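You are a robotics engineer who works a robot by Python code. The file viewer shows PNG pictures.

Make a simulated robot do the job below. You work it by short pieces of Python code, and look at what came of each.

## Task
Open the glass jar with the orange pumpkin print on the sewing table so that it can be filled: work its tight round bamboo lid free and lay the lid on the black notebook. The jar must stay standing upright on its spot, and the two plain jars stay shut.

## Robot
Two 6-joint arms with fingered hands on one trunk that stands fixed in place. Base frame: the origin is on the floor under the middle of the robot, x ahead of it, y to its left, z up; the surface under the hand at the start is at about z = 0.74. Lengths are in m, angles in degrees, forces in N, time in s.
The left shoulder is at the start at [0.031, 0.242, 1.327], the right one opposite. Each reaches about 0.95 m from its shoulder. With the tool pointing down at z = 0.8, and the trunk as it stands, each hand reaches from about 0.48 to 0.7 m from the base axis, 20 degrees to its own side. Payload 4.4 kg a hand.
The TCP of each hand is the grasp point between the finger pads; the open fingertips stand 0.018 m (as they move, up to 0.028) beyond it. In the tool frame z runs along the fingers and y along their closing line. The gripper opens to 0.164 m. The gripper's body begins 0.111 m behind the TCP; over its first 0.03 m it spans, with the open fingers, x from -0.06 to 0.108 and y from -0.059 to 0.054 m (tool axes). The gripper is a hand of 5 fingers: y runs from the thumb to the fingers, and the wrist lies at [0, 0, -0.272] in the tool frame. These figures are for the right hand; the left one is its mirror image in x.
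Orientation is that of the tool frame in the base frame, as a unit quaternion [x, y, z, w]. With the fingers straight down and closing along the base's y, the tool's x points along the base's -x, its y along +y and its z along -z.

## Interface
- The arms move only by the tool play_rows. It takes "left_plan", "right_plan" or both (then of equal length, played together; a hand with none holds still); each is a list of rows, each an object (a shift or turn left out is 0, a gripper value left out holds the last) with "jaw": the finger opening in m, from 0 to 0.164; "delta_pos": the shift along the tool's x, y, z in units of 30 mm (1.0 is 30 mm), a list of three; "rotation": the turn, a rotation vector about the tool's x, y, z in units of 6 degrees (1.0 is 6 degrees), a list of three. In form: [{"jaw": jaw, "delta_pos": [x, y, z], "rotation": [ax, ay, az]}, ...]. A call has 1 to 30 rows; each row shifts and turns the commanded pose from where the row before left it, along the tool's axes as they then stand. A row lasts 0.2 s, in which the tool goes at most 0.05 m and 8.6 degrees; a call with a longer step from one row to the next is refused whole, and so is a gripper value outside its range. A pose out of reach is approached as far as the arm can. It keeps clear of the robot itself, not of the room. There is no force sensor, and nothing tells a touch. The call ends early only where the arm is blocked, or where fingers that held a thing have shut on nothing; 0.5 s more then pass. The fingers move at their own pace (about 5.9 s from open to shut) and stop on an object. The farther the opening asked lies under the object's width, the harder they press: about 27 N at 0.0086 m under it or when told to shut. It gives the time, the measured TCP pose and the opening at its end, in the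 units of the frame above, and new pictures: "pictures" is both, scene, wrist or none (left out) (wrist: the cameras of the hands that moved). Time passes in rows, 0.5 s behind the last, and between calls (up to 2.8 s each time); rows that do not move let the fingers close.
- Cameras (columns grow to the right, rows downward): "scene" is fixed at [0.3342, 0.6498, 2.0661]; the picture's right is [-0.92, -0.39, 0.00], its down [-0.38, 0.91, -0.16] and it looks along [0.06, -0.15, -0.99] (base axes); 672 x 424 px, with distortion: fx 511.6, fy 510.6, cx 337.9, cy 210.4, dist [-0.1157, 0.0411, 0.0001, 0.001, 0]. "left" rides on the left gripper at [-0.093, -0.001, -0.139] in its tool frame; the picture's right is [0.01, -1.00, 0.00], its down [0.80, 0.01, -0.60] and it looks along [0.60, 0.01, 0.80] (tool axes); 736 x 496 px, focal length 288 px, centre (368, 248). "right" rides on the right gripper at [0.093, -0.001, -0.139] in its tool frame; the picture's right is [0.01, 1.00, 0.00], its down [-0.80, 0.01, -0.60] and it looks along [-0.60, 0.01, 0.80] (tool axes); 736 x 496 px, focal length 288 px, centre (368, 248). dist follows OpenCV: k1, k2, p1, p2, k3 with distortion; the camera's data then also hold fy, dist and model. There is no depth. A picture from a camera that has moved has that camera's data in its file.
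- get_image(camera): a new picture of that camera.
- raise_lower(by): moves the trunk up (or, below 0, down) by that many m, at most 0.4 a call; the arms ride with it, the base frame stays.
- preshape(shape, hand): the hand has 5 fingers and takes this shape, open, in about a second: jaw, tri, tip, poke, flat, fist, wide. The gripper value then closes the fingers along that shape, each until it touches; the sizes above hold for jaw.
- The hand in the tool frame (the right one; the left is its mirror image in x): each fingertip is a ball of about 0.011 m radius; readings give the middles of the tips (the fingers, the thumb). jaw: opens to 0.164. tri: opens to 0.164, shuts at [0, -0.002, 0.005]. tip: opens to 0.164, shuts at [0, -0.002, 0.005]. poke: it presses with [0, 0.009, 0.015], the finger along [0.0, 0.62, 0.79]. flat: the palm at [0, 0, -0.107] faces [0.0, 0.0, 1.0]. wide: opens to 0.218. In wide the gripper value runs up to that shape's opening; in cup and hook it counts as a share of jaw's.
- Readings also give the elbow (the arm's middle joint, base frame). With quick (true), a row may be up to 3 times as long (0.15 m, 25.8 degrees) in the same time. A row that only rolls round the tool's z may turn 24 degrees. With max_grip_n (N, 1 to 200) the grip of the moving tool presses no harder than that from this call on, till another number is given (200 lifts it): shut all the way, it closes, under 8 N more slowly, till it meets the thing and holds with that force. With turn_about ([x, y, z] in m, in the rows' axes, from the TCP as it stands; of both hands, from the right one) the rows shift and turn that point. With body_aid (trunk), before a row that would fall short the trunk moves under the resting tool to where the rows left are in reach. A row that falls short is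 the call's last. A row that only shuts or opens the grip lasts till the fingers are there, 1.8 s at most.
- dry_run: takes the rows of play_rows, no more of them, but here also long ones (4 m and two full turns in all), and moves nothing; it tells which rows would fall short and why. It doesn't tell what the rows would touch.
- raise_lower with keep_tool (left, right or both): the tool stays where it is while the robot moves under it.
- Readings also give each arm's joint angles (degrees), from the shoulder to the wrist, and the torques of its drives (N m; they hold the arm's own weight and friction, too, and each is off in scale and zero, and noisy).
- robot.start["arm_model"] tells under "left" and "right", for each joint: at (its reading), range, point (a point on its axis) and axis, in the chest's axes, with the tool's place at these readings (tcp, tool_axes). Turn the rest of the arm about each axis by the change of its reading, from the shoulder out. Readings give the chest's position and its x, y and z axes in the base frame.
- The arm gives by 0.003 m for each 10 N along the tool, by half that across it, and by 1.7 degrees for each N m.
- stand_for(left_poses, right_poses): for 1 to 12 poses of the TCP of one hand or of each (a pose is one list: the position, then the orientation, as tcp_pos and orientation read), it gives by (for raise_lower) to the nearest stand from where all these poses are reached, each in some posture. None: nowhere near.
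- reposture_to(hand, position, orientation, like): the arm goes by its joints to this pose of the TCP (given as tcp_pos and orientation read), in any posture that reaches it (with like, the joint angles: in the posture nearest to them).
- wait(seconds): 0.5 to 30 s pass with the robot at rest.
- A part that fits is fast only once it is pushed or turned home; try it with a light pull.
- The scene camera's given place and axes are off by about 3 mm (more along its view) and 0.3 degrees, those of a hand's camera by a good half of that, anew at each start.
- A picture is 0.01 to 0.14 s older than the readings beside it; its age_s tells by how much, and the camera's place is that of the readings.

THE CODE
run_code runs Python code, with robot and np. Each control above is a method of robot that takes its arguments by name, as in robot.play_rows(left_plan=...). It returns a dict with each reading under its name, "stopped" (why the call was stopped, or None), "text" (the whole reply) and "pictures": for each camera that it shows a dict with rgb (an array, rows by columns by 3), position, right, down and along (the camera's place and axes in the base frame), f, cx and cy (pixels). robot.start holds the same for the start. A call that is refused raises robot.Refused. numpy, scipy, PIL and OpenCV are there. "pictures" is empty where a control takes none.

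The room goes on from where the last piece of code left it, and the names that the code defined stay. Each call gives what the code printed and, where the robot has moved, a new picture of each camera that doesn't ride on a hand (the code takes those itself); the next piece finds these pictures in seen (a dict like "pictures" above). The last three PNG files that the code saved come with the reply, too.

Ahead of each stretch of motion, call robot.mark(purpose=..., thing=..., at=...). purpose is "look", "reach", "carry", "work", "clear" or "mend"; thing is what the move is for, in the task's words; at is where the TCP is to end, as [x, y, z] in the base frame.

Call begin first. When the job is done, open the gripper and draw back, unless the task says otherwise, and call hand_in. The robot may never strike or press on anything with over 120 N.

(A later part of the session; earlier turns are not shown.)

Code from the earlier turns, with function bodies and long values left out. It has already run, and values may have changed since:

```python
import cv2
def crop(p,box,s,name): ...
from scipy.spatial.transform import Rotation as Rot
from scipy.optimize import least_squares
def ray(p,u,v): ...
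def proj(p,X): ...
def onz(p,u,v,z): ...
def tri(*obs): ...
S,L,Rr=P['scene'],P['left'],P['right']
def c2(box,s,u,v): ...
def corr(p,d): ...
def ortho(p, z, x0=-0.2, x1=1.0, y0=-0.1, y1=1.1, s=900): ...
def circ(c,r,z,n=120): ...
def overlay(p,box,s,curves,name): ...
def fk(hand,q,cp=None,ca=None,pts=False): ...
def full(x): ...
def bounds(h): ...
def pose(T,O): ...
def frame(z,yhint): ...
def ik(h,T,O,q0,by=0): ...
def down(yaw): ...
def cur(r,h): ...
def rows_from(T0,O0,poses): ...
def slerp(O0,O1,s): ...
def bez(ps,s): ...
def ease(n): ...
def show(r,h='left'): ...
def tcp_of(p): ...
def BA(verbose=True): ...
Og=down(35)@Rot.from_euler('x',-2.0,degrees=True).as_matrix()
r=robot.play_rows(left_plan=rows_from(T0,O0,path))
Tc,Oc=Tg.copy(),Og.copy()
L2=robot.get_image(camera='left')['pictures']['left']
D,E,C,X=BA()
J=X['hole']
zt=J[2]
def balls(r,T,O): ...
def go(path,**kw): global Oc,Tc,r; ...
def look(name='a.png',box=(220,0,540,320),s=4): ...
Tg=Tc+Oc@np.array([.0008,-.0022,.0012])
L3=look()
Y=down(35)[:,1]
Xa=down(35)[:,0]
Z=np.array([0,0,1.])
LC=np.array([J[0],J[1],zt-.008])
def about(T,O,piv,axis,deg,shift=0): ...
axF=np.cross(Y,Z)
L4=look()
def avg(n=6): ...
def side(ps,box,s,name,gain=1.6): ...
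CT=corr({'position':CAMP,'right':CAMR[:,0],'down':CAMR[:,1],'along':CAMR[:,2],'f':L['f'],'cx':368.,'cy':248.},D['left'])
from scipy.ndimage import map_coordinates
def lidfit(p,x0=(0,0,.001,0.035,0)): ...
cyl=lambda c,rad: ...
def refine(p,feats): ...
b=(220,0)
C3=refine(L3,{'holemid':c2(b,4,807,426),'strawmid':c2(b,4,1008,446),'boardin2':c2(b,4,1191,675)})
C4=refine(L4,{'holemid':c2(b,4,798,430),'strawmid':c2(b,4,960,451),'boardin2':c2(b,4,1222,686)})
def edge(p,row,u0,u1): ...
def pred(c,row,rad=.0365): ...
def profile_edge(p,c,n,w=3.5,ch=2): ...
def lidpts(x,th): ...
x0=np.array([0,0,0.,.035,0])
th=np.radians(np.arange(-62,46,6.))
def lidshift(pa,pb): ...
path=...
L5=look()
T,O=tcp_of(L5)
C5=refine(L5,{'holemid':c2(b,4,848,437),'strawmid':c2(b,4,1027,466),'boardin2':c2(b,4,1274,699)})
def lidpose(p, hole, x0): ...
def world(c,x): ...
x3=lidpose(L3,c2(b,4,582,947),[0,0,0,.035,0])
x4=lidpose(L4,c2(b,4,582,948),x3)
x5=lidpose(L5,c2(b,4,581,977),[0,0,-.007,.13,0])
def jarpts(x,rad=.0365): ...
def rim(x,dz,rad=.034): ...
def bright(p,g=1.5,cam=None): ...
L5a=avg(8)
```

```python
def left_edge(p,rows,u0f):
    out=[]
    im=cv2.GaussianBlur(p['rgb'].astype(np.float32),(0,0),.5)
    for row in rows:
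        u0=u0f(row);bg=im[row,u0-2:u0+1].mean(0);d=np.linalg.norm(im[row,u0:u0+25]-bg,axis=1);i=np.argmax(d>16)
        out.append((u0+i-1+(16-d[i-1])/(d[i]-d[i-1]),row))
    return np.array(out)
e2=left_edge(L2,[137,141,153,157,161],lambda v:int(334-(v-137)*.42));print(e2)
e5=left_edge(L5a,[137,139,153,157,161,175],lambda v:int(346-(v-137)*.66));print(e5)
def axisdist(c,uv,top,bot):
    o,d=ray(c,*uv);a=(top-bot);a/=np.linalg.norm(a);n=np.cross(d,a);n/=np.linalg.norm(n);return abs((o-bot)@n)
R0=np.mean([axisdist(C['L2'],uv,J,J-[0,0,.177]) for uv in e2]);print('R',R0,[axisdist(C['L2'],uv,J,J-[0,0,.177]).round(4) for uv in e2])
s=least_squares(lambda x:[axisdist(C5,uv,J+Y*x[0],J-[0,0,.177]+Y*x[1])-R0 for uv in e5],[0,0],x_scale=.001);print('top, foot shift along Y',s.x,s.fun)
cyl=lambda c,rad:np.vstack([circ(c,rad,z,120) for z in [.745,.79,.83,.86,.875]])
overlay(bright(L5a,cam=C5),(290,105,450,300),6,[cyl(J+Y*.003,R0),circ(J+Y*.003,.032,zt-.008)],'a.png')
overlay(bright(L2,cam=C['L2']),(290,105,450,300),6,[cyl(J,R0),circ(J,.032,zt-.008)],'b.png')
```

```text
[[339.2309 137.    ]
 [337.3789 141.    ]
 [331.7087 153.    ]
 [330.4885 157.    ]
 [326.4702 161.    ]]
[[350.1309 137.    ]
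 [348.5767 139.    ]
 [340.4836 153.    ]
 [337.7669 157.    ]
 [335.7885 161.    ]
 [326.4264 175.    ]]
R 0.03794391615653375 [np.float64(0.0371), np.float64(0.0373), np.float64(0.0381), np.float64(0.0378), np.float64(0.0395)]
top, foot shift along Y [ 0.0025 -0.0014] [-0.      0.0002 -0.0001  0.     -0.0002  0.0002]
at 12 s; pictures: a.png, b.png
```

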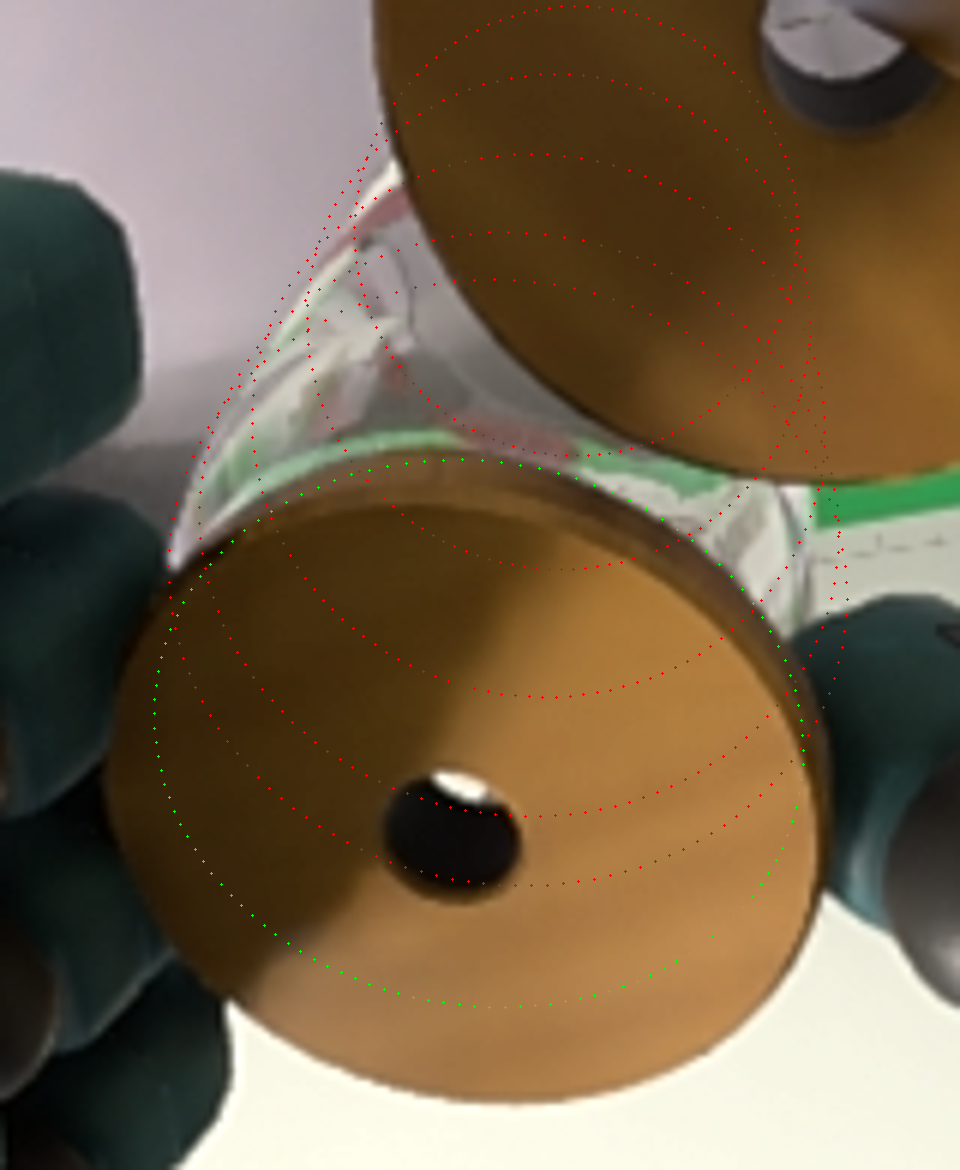

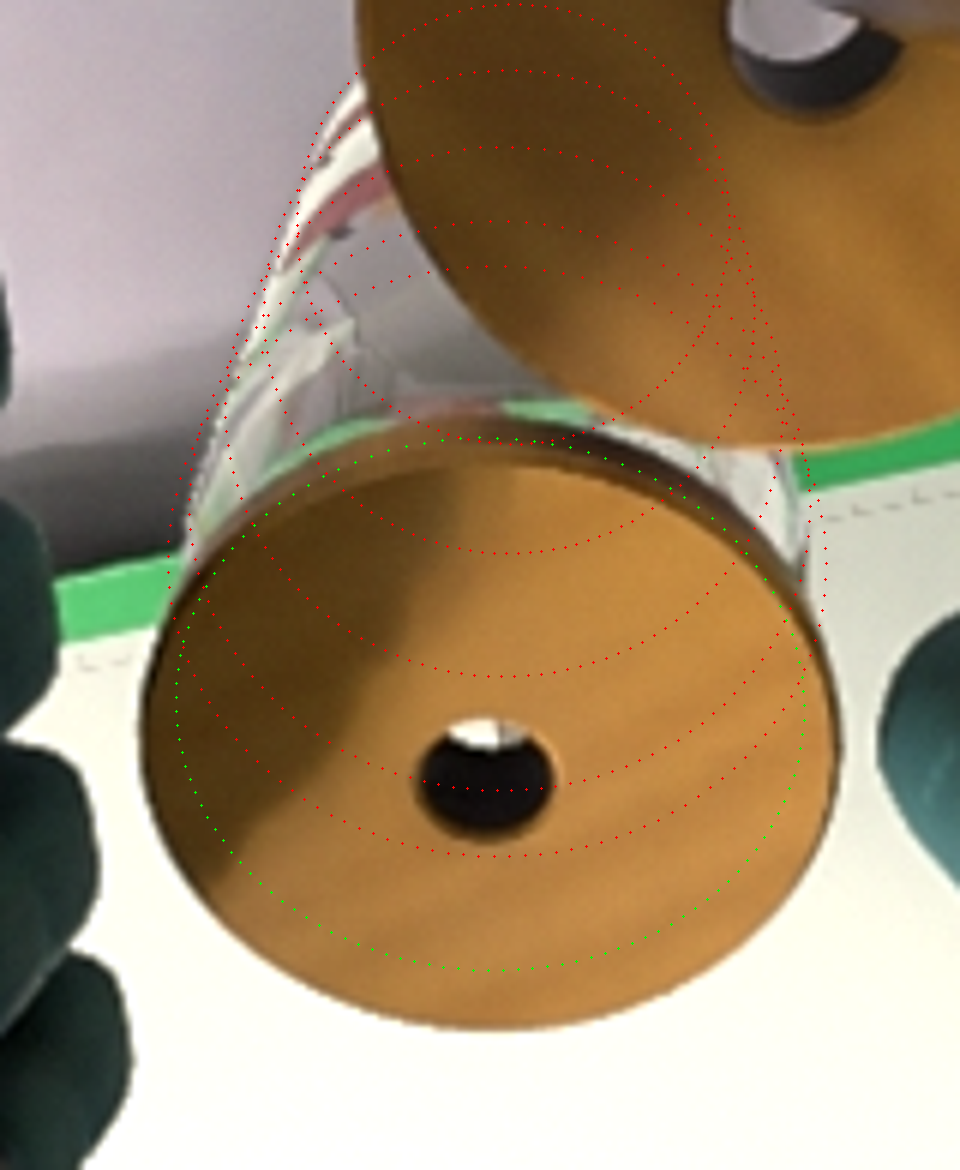

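```python
T1=Tc-Y*.0025
robot.mark(purpose='work',thing='bamboo lid of the pumpkin jar',at=T1.tolist())
go([(Tc-Y*.0012,Oc,.045),(T1,Oc,.045),(T1,Oc,.076)])
L6=look()
```

```text
t 14.1 stopped None tcp [0.4019 0.6372 0.9087] w 0.0756 rot vs down15 [ -6.2    1.16 -20.18]
 tips [[-0.0429, 0.0492, 0.0059], [-0.0143, 0.0491, 0.0063], [0.0127, 0.0487, 0.0052], [0.0422, 0.0501, 0.0061], [-0.0009, -0.0537, 0.0026]]
 tips base [[0.4084, 0.7024, 0.9082], [0.3851, 0.6859, 0.9078], [0.3633, 0.6699, 0.9089], [0.3383, 0.6541, 0.9081], [0.4332, 0.5943, 0.9002]]
 q [8.0, 64.1, 0.0, 83.1, 58.0, -97.1, 120.7] tau [13.84, 13.83, 0.82, 2.94, -0.59, -0.29, 0.16] chest [0.0096, 0.0057, 1.3244]
at 14 s; pictures: scene, a.png
```

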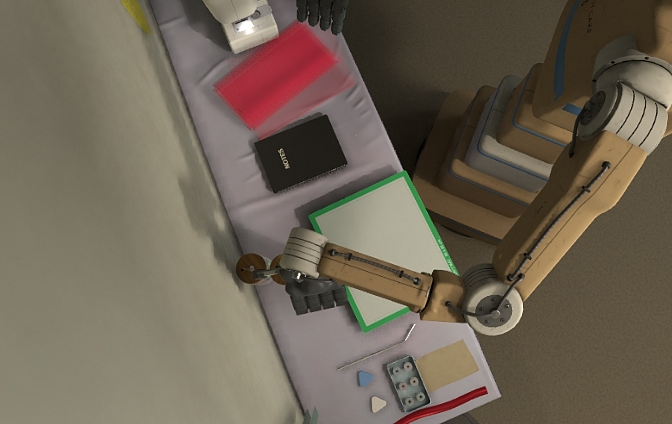

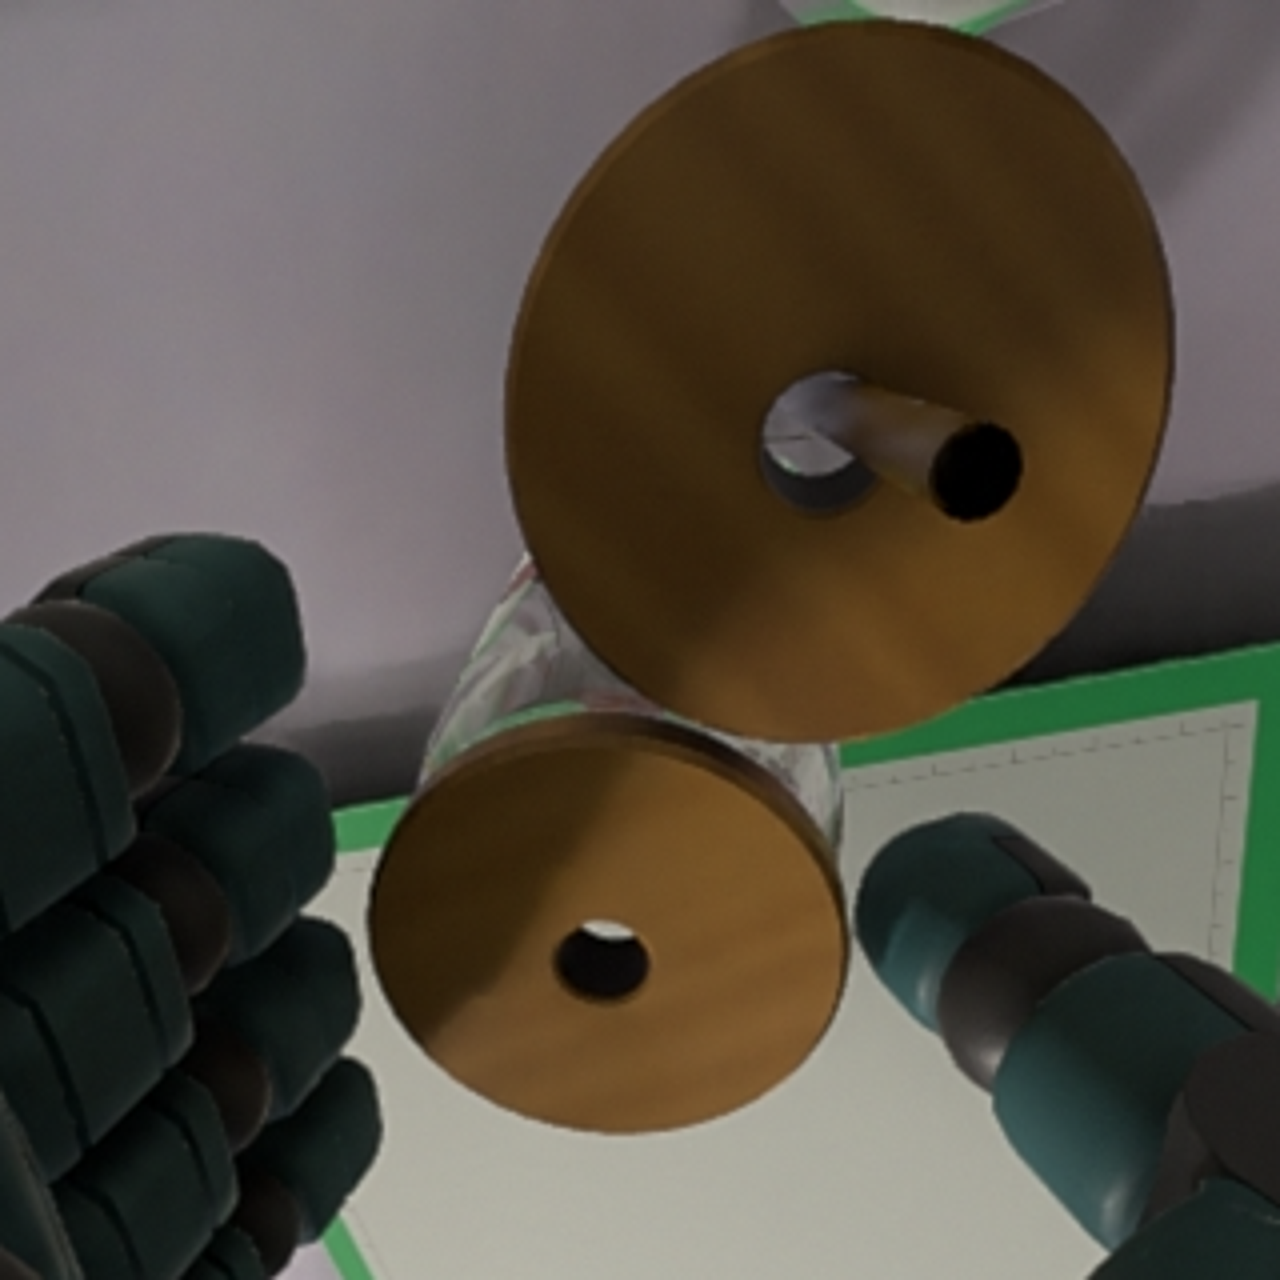

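```python
C6=refine(L6,{'holemid':c2(b,4,822,443),'strawmid':c2(b,4,976,470),'boardin2':c2(b,4,1258,699)})
x6=lidpose(L6,c2(b,4,602,961),[0,0,-.004,.1,0])
print(x6[:3],np.degrees(x6[3:]),world(C6,x6),tcp_of(corr(C6,-D['left']))[0],'cmd',Tc,'J',J)
e6=left_edge(L6,[147,153,157,161,175],lambda v:int(349-(v-137)*.66));print(e6)
s=least_squares(lambda x:[axisdist(C6,uv,J+Y*x[0],J-[0,0,.177]+Y*x[1])-R0 for uv in e6],[0,0],x_scale=.001);print('top, foot shift along Y',s.x,s.fun)
overlay(bright(L6),(290,105,450,300),6,[rim(x6,0),rim(x6,.008),jarpts(x6)],'b.png')
side([L2,L6],(305,130,440,250),6,'c.png',1.8)
```

```text
[ 0.0014 -0.0015 -0.0036] [ 6.7939 -0.419 ] (array([0.4013, 0.6366, 0.9131]), array([0.5747, 0.5314])) [0.4014 0.6389 0.9097] cmd [0.4007 0.6371 0.9096] J [0.4008 0.6376 0.9125]
[[346.1526 147.    ]
 [342.3361 153.    ]
 [338.2468 157.    ]
 [336.3914 161.    ]
 [331.5605 175.    ]]
top, foot shift along Y [-0.002  -0.0026] [-0.0006 -0.0002  0.001   0.0008 -0.0009]
at 14 s; pictures: b.png, c.png
```

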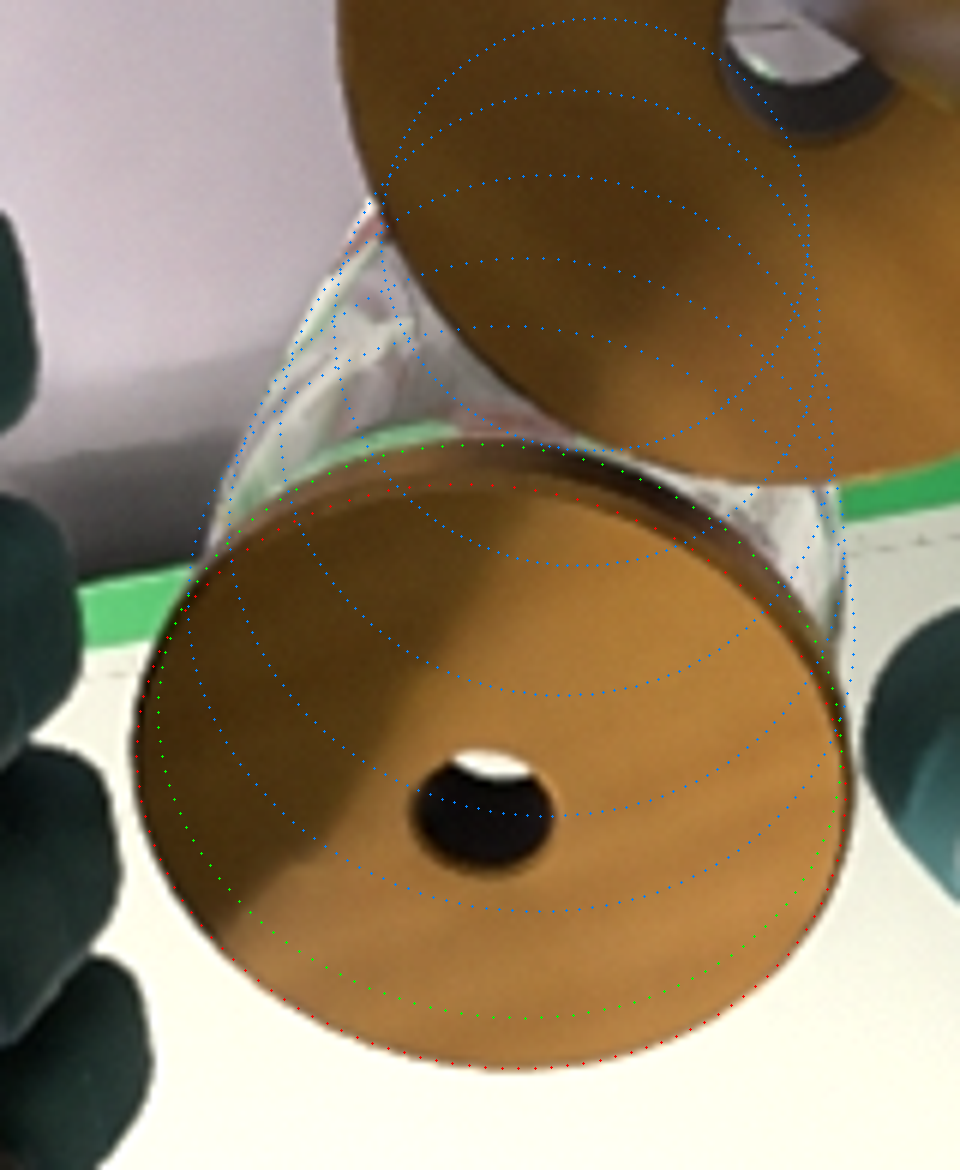

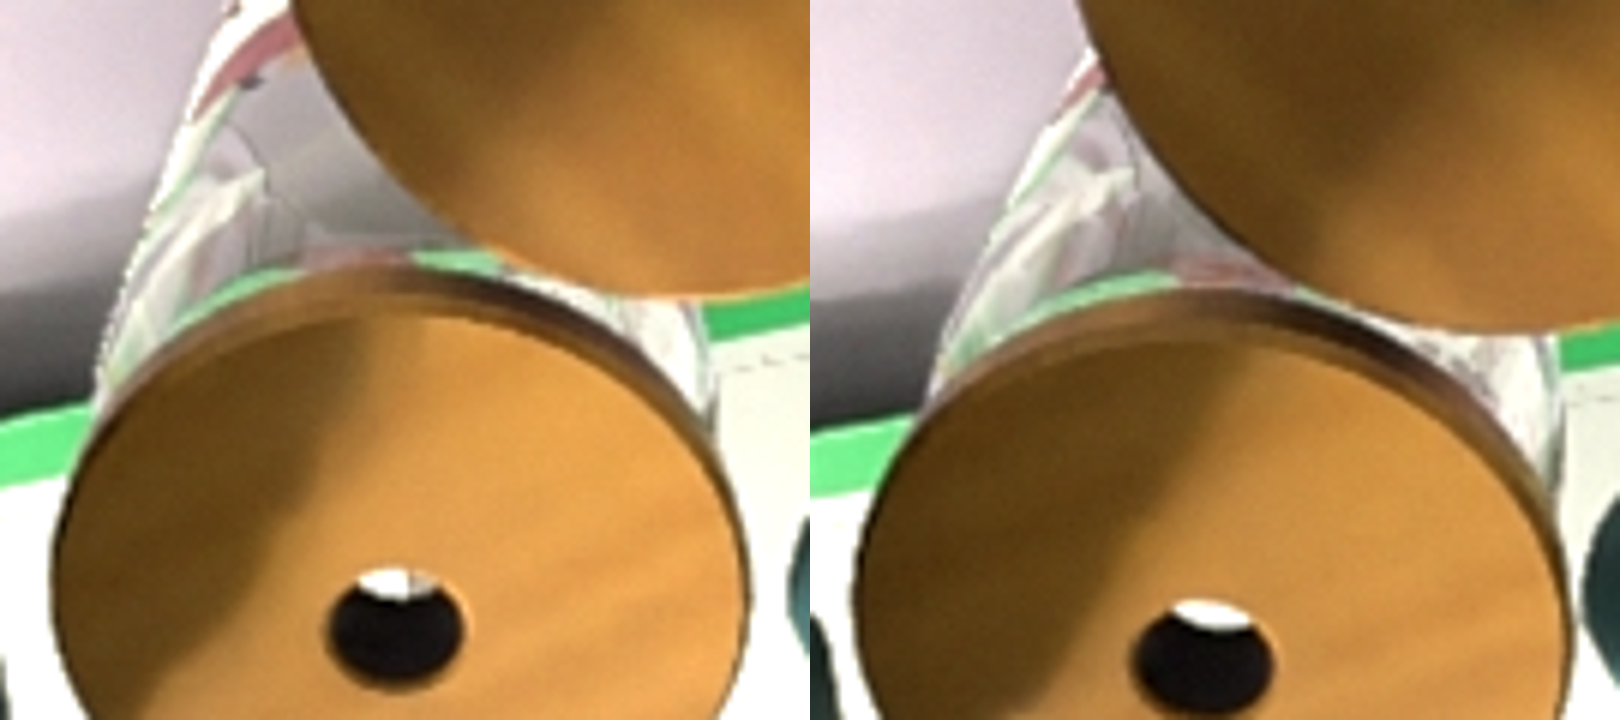

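```python
Tg2=Tc+Oc@x6[:3]-Og@np.array([.0007,.0012,-.0002]);print(Tg2,Tg)
robot.mark(purpose='reach',thing='bamboo lid of the pumpkin jar',at=Tg2.tolist())
go([(Tc+(Tg2-Tc)*s,slerp(Oc,Og,s),.076) for s in (.5,1)]+[(Tg2,Og,.076),(Tg2,Og,.048),(Tg2,Og,.048)])
L7=look()
T1=Tg2+Z*.008
robot.mark(purpose='work',thing='bamboo lid of the pumpkin jar',at=T1.tolist())
if .059<r['left_gripper_width']<.064:
    go([(Tg2+Z*d,Og,.048) for d in (.002,.005,.008)])
    L8=look('b.png')
    side([L7,L8],(305,100,440,290),6,'c.png',1.6)
```

```text
[0.4018 0.6342 0.9129] [0.4014 0.636  0.9131]
t 16.0 stopped None tcp [0.4033 0.6332 0.9119] w 0.0603 rot vs down15 [ -1.93   0.56 -20.02]
 tips [[-0.043, 0.0411, 0.0057], [-0.0139, 0.0413, 0.0065], [0.0144, 0.0414, 0.0055], [0.043, 0.041, 0.0059], [0.0001, -0.0426, 0.0013]]
 tips base [[0.4148, 0.6917, 0.9075], [0.3908, 0.6752, 0.9068], [0.3676, 0.659, 0.9079], [0.3444, 0.6422, 0.9076], [0.4276, 0.5983, 0.9091]]
 q [6.3, 66.6, 0.0, 82.7, 64.3, -93.5, 120.0] tau [12.91, 14.5, 0.85, 2.65, -0.31, -0.08, 0.1] chest [0.0096, 0.0058, 1.3244]
t 17.0 stopped None tcp [0.4028 0.6336 0.9209] w 0.0599 rot vs down15 [ -1.93   0.56 -20.02]
 tips [[-0.043, 0.0411, 0.0057], [-0.0139, 0.0413, 0.0065], [0.0144, 0.0414, 0.0055], [0.043, 0.041, 0.0059], [0.0001, -0.0426, 0.0013]]
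 tips base [[0.4143, 0.6921, 0.9165], [0.3903, 0.6756, 0.9158], [0.3671, 0.6594, 0.9169], [0.3439, 0.6426, 0.9166], [0.4271, 0.5987, 0.9181]]
 q [6.2, 67.6, 0.0, 83.4, 65.4, -93.9, 120.6] tau [12.84, 14.83, 1.04, 2.46, -0.32, -0.21, 0.13] chest [0.0095, 0.0058, 1.3244]
at 17 s; pictures: scene, a.png, b.png, c.png
```

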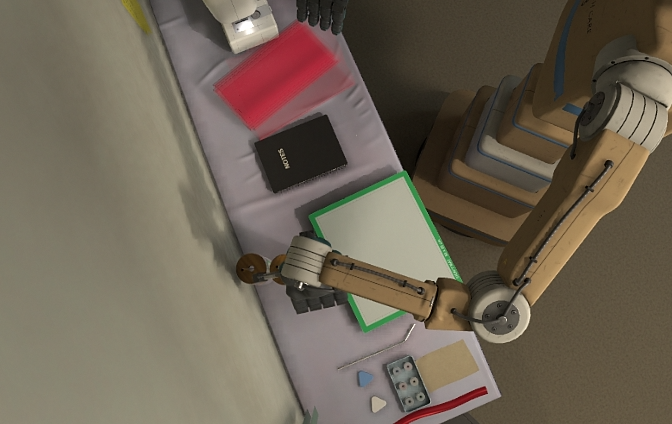

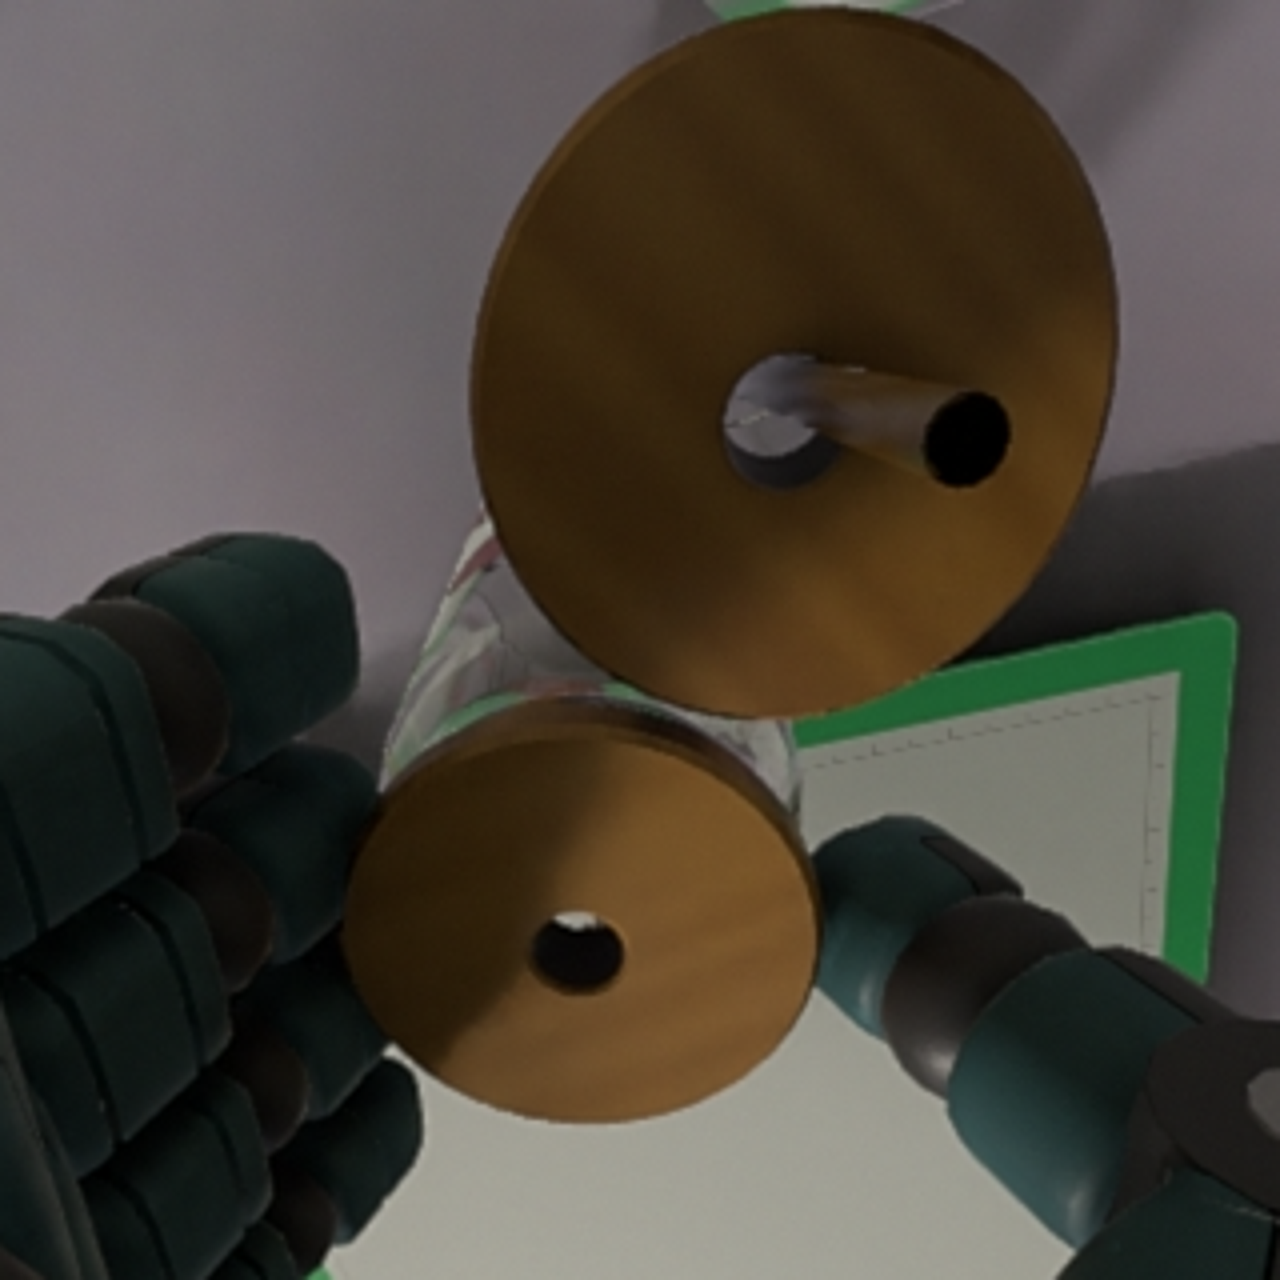

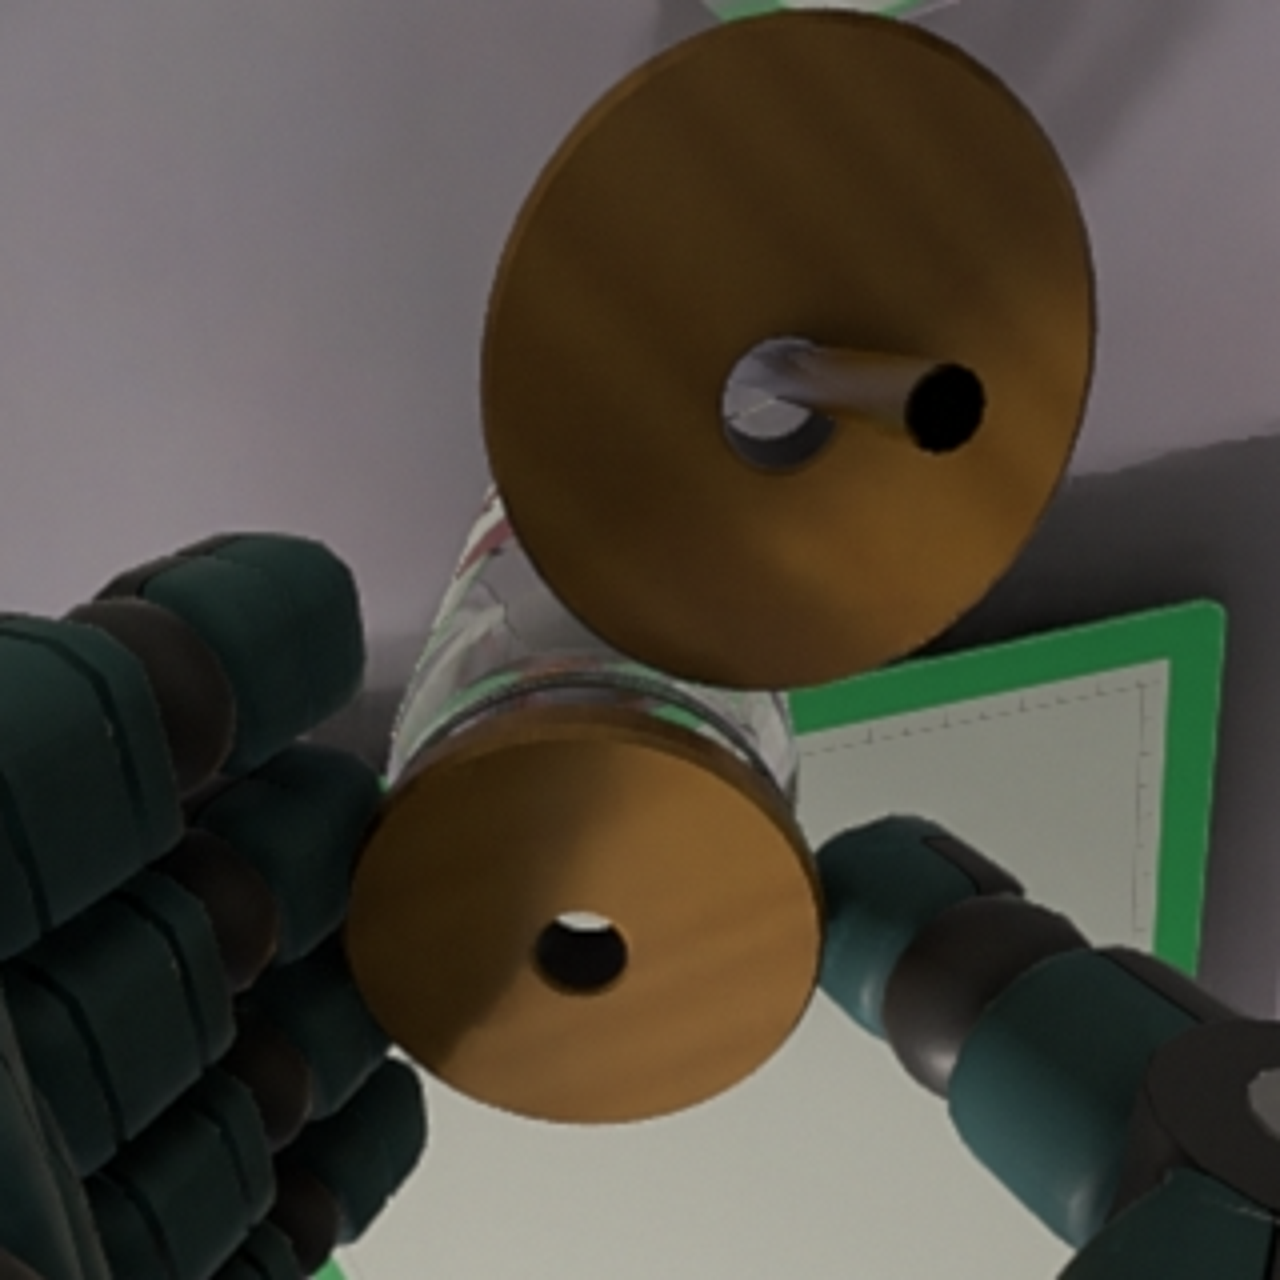

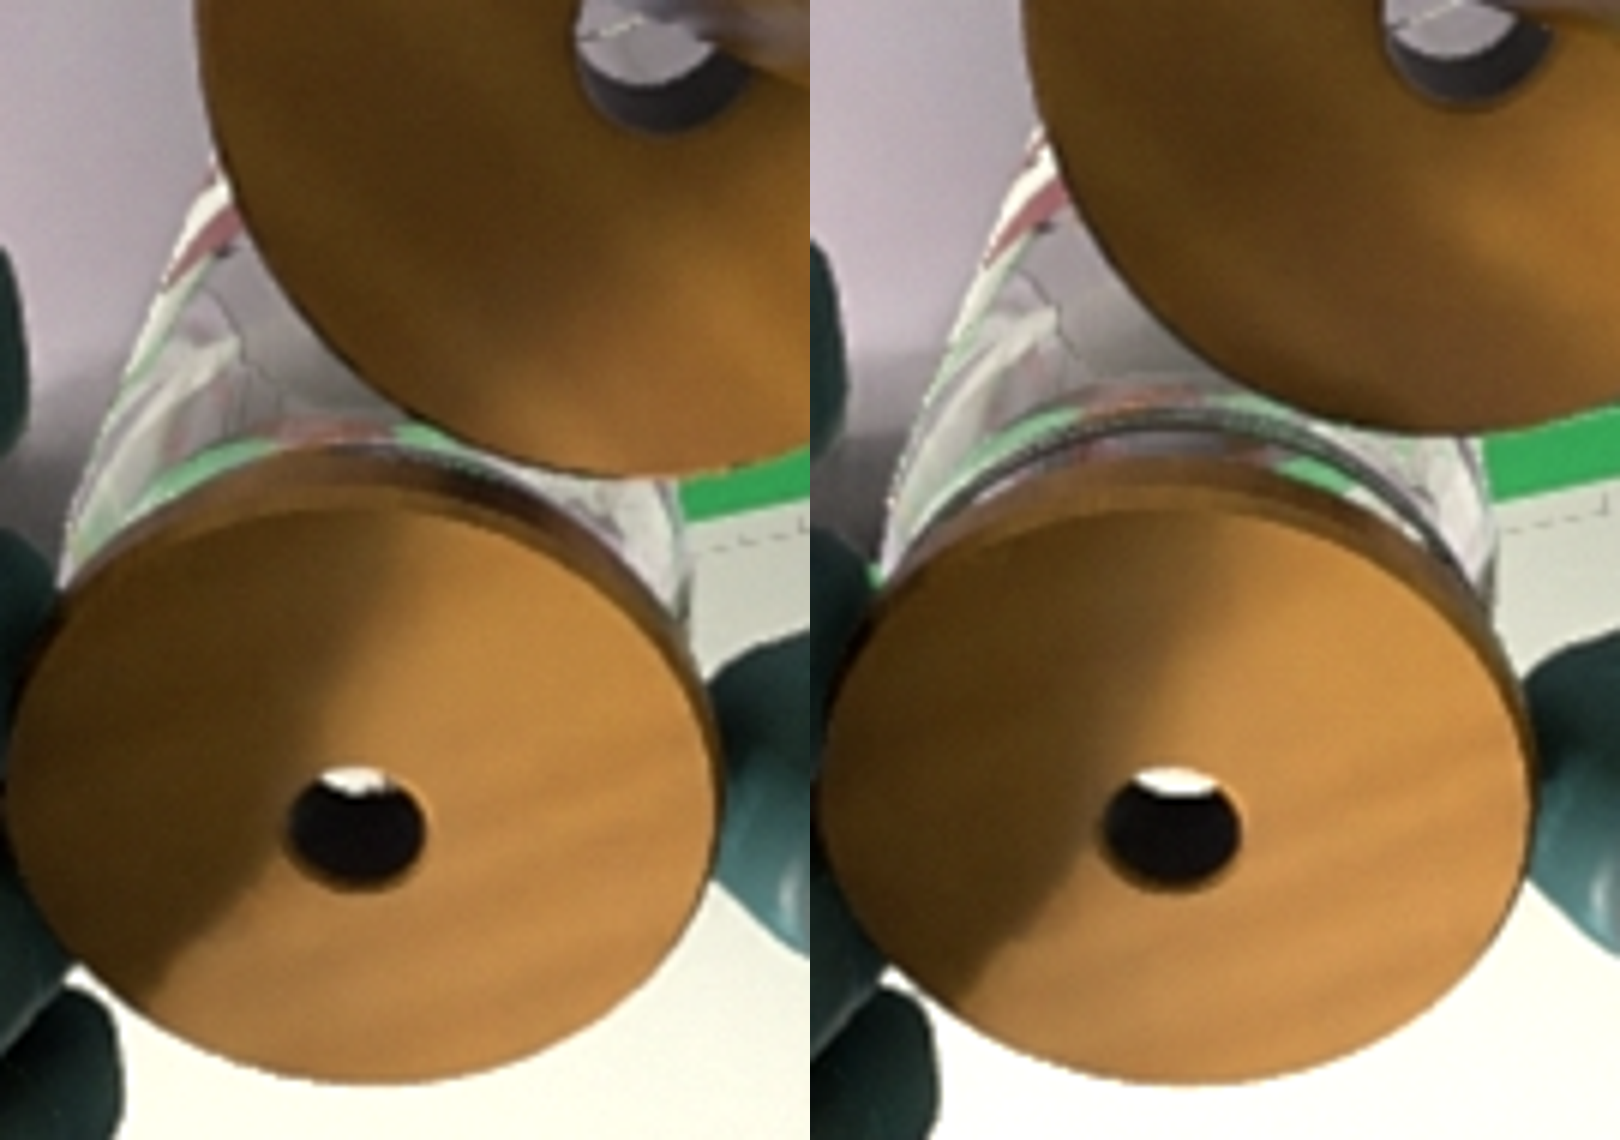

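```python
x8=lidpose(L8,c2(b,4,580,953),x3);print(x8[:3],np.degrees(x8[3:]))
NB=(X['nb1']+X['nb3'])/2;print(NB)
Tn=np.array([NB[0]-.003,NB[1]-.003,.785])
ctrl=[Tc,Tc+[0,0,.08],[.39,.56,1.02],[Tn[0],Tn[1],.93],Tn]
ss=np.linspace(0,1,400);cu=np.array([bez(ctrl,s) for s in ss]);al=np.r_[0,np.cumsum(np.linalg.norm(np.diff(cu,axis=0),axis=1))]
path=[(bez(ctrl,np.interp(e*al[-1],al,ss)),Og,.048) for e in ease(22)]
print(robot.dry_run(left_plan=rows_from(Tc,Oc,path))['text'])
tips=np.array(r['left_fingertips'])
for T,O,_ in path:
    tp=tips@O.T+T
    print(T,'low',(tp[:,2].min()-.013).round(3),'straw',np.linalg.norm(tp[:,:2]-X['strawmid'][:2],axis=1).min().round(3),'jar',np.linalg.norm(tp[:,:2]-J[:2],axis=1).min().round(3),ik('left',T,O,r['left_joint angles'])[0].round(0))
```

```text
[-0.0003  0.0018 -0.004 ] [ 3.1617 -1.6137]
[0.5747 0.3584 0.745 ]
every row is in reach
left fingertips at the last pose, as now bent (base frame): [[0.584, 0.415, 0.78], [0.561, 0.398, 0.78], [0.538, 0.382, 0.78], [0.514, 0.366, 0.78], [0.597, 0.322, 0.781]]
[0.4018 0.6341 0.9236] low 0.906 straw 0.078 jar 0.04 [  6.  68.   0.  83.  66. -94. 120.]
[0.4017 0.6336 0.9315] low 0.913 straw 0.078 jar 0.04 [  6.  69.   0.  84.  67. -94. 121.]
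[0.4017 0.6313 0.9438] low 0.926 straw 0.077 jar 0.037 [  6.  71.   0.  85.  69. -95. 122.]
[0.4025 0.6244 0.9589] low 0.941 straw 0.073 jar 0.031 [  6.  72.   0.  87.  71. -95. 124.]
[0.4061 0.61   0.9725] low 0.954 straw 0.066 jar 0.016 [  7.  73.   0.  90.  71. -97. 126.]
[0.4136 0.5894 0.98  ] low 0.962 straw 0.058 jar 0.006 [   9.   71.    0.   92.   70. -100.  129.]
[0.4244 0.5659 0.9813] low 0.963 straw 0.057 jar 0.032 [  11.   68.    0.   94.   68. -103.  132.]
[0.4375 0.5414 0.9779] low 0.96 straw 0.066 jar 0.059 [  14.   63.    0.   95.   63. -107.  134.]
[0.4521 0.5166 0.971 ] low 0.953 straw 0.084 jar 0.088 [  17.   58.    0.   96.   59. -110.  135.]
[0.4676 0.4922 0.9611] low 0.943 straw 0.106 jar 0.117 [  20.   52.    0.   95.   53. -113.  135.]
[0.4836 0.4686 0.9488] low 0.931 straw 0.13 jar 0.145 [  22.   46.    0.   94.   47. -115.  134.]
[0.4996 0.4462 0.9343] low 0.916 straw 0.155 jar 0.173 [  24.   41.    0.   92.   42. -116.  133.]
[0.515  0.4254 0.9181] low 0.9 straw 0.178 jar 0.198 [  26.   36.    0.   89.   36. -115.  132.]
[0.5294 0.4067 0.9003] low 0.882 straw 0.2 jar 0.222 [  28.   32.    0.   86.   31. -114.  131.]
[0.5423 0.3906 0.8813] low 0.863 straw 0.22 jar 0.242 [  29.   28.    0.   82.   27. -112.  129.]
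[0.553  0.3774 0.8617] low 0.844 straw 0.236 jar 0.259 [  30.   26.    0.   79.   24. -109.  129.]
[0.5613 0.3675 0.8423] low 0.824 straw 0.248 jar 0.272 [  31.   23.    0.   75.   22. -106.  128.]
[0.5669 0.361  0.8239] low 0.806 straw 0.256 jar 0.281 [  31.   22.    0.   72.   20. -103.  127.]
[0.57   0.3573 0.808 ] low 0.79 straw 0.261 jar 0.285 [  31.   21.    0.   69.   19. -101.  127.]
[0.5713 0.3558 0.7956] low 0.778 straw 0.262 jar 0.287 [ 31.  20.   0.  67.  18. -99. 126.]
[0.5717 0.3554 0.7877] low 0.77 straw 0.263 jar 0.288 [ 31.  20.   0.  65.  18. -98. 126.]
[0.5717 0.3554 0.785 ] low 0.767 straw 0.263 jar 0.288 [ 31.  20.   0.  65.  18. -97. 126.]
at 17 s; pictures: scene
```

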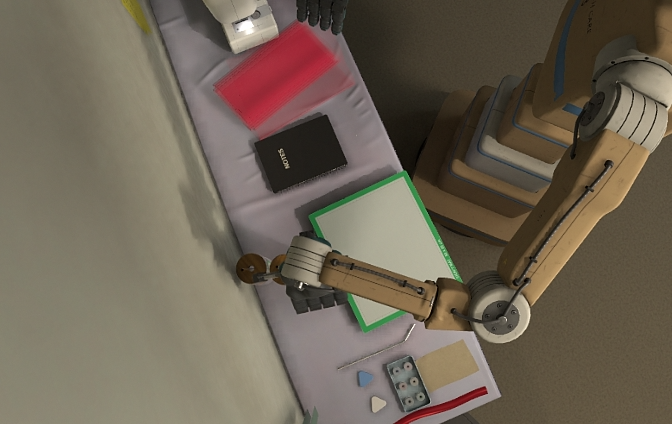

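```python
Tn=np.array([NB[0],NB[1],.775])
ctrl=[Tc,Tc+[0,0,.08],[.395,.56,.99],[Tn[0],Tn[1]+.01,.885],Tn]
cu=np.array([bez(ctrl,s) for s in ss]);al=np.r_[0,np.cumsum(np.linalg.norm(np.diff(cu,axis=0),axis=1))]
path=[(bez(ctrl,np.interp(e*al[-1],al,ss)),Og,.048) for e in ease(22)]
j6=min(ik('left',T,O,r['left_joint angles'])[0][5] for T,O,_ in path)
clr=min((tips@O.T+T)[:,2].min()-.013 for T,O,_ in path[3:] if np.linalg.norm((tips@O.T+T)[:,:2]-J[:2],axis=1).min()<.07)
print(j6,clr)
assert j6>-114.5 and clr>.925
robot.mark(purpose='carry',thing='bamboo lid to the black notebook',at=Tn.tolist())
go(path)
L9=look('a.png',(0,0,736,496),2)
print(tcp_of(L9)[0])
```

```text
-112.14313982539701 0.93842601442174
t 21.6 stopped None tcp [0.5749 0.3578 0.776 ] w 0.0599 rot vs down15 [ -1.93   0.56 -20.02]
 tips [[-0.043, 0.0411, 0.0057], [-0.0139, 0.0413, 0.0065], [0.0144, 0.0414, 0.0055], [0.043, 0.041, 0.0059], [0.0001, -0.0426, 0.0013]]
 tips base [[0.5864, 0.4163, 0.7716], [0.5624, 0.3998, 0.7709], [0.5392, 0.3836, 0.772], [0.516, 0.3668, 0.7717], [0.5992, 0.3229, 0.7732]]
 q [32.4, 19.6, 0.0, 61.6, 17.5, -94.7, 125.0] tau [24.45, 4.85, 0.89, 6.28, -0.43, -0.12, 0.1] chest [0.0103, 0.0032, 1.3247]
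[0.5741 0.3587 0.7746]
at 22 s; pictures: scene, a.png
```

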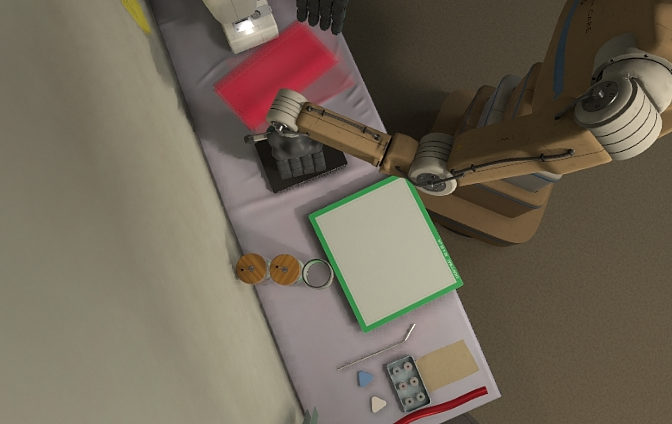

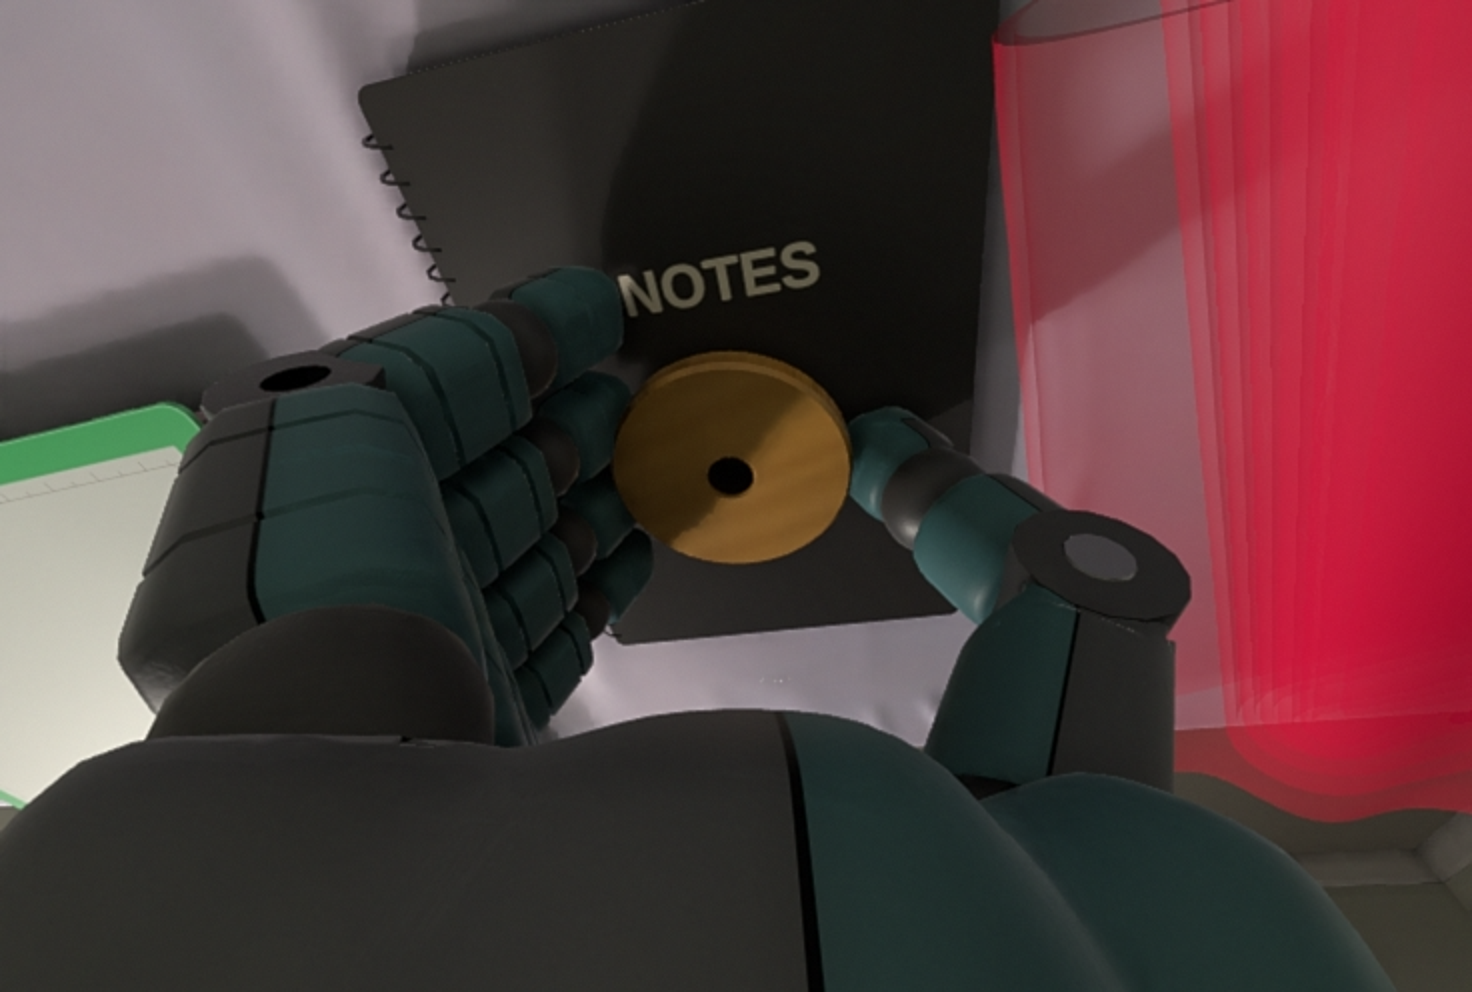

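```python
C9=refine(L9,{'nb3':c2((0,0),2,356,89),'nb2':c2((0,0),2,619,646),'N':c2((0,0),2,639,294)})
Te,Oe=tcp_of(corr(C9,-D['left']));print('tcp by notebook',Te)
zest=np.mean([Te[2],.776,.7746]);dz=zest-(.745+.0175);print(dz)
assert .009<dz<.016
Tp=Tc-Z*dz;T0=Tc.copy()
robot.mark(purpose='carry',thing='bamboo lid onto the black notebook',at=Tp.tolist())
go([(T0-Z*dz*s,Og,.048) for s in ease(4)])
Tu=Tp+np.array([0,0,.13])
robot.mark(purpose='clear',thing='bamboo lid on the black notebook',at=Tu.tolist())
path=[(Tp,Og,.08)]+[(Tp+(Tu-Tp)*s,Og,.11) for s in ease(9)]
print(robot.dry_run(left_plan=rows_from(Tc,Oc,path))['text'])
go(path)
L10=look('a.png',(0,0,736,496),2)
S2=robot.get_image(camera='scene')['pictures']['scene']
side([S,S2],(225,235,345,305),7,'b.png',1.2)
R2=robot.get_image(camera='right')['pictures']['right'];crop(R2,(480,0,736,240),4,'c.png')
```

```text
tcp by notebook [0.5748 0.3585 0.7715]
0.01152011558437338
t 23.3 stopped stopped in row 4 (left hand): the held thing left the tool; the commanded pose is now the measured one tcp [0.5777 0.3612 0.7742] w 0.0504 rot vs down15 [ -1.67   0.36 -19.91]
 tips [[-0.0431, 0.036, 0.0069], [-0.0144, 0.0362, 0.0065], [0.0142, 0.0362, 0.0067], [0.0429, 0.036, 0.0066], [0.0001, -0.0416, 0.004]]
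 tips base [[0.5923, 0.4155, 0.7683], [0.5687, 0.3993, 0.7688], [0.5452, 0.3829, 0.7686], [0.5218, 0.3663, 0.7687], [0.6013, 0.3271, 0.769]]
 q [32.6, 19.9, 0.0, 60.8, 18.0, -93.8, 124.6] tau [19.86, 2.93, 0.87, 4.36, 0.28, 0.05, 0.11] chest [0.0109, 0.0028, 1.3242]
every row is in reach
left fingertips at the last pose, as now bent (base frame): [[0.591, 0.415, 0.895], [0.567, 0.398, 0.895], [0.544, 0.382, 0.895], [0.52, 0.365, 0.895], [0.602, 0.324, 0.894]]
t 26.4 stopped None tcp [0.5762 0.3595 0.9008] w 0.1099 rot vs down15 [ -2.03   0.43 -19.91]
 tips [[-0.0437, 0.0648, 0.0056], [-0.0134, 0.0663, 0.0063], [0.0134, 0.0661, 0.0063], [0.0428, 0.0653, 0.0063], [-0.0001, -0.0702, 0.0029]]
 tips base [[0.5749, 0.4378, 0.8975], [0.5491, 0.4217, 0.8969], [0.5273, 0.4062, 0.8969], [0.5036, 0.3887, 0.8969], [0.6164, 0.3021, 0.8954]]
 q [35.4, 24.7, 0.0, 77.0, 23.4, -112.6, 129.6] tau [25.21, 5.46, 0.76, 5.36, -0.42, -0.29, 0.1] chest [0.0125, 0.004, 1.3245]
at 26 s; pictures: scene, a.png, b.png, c.png
```

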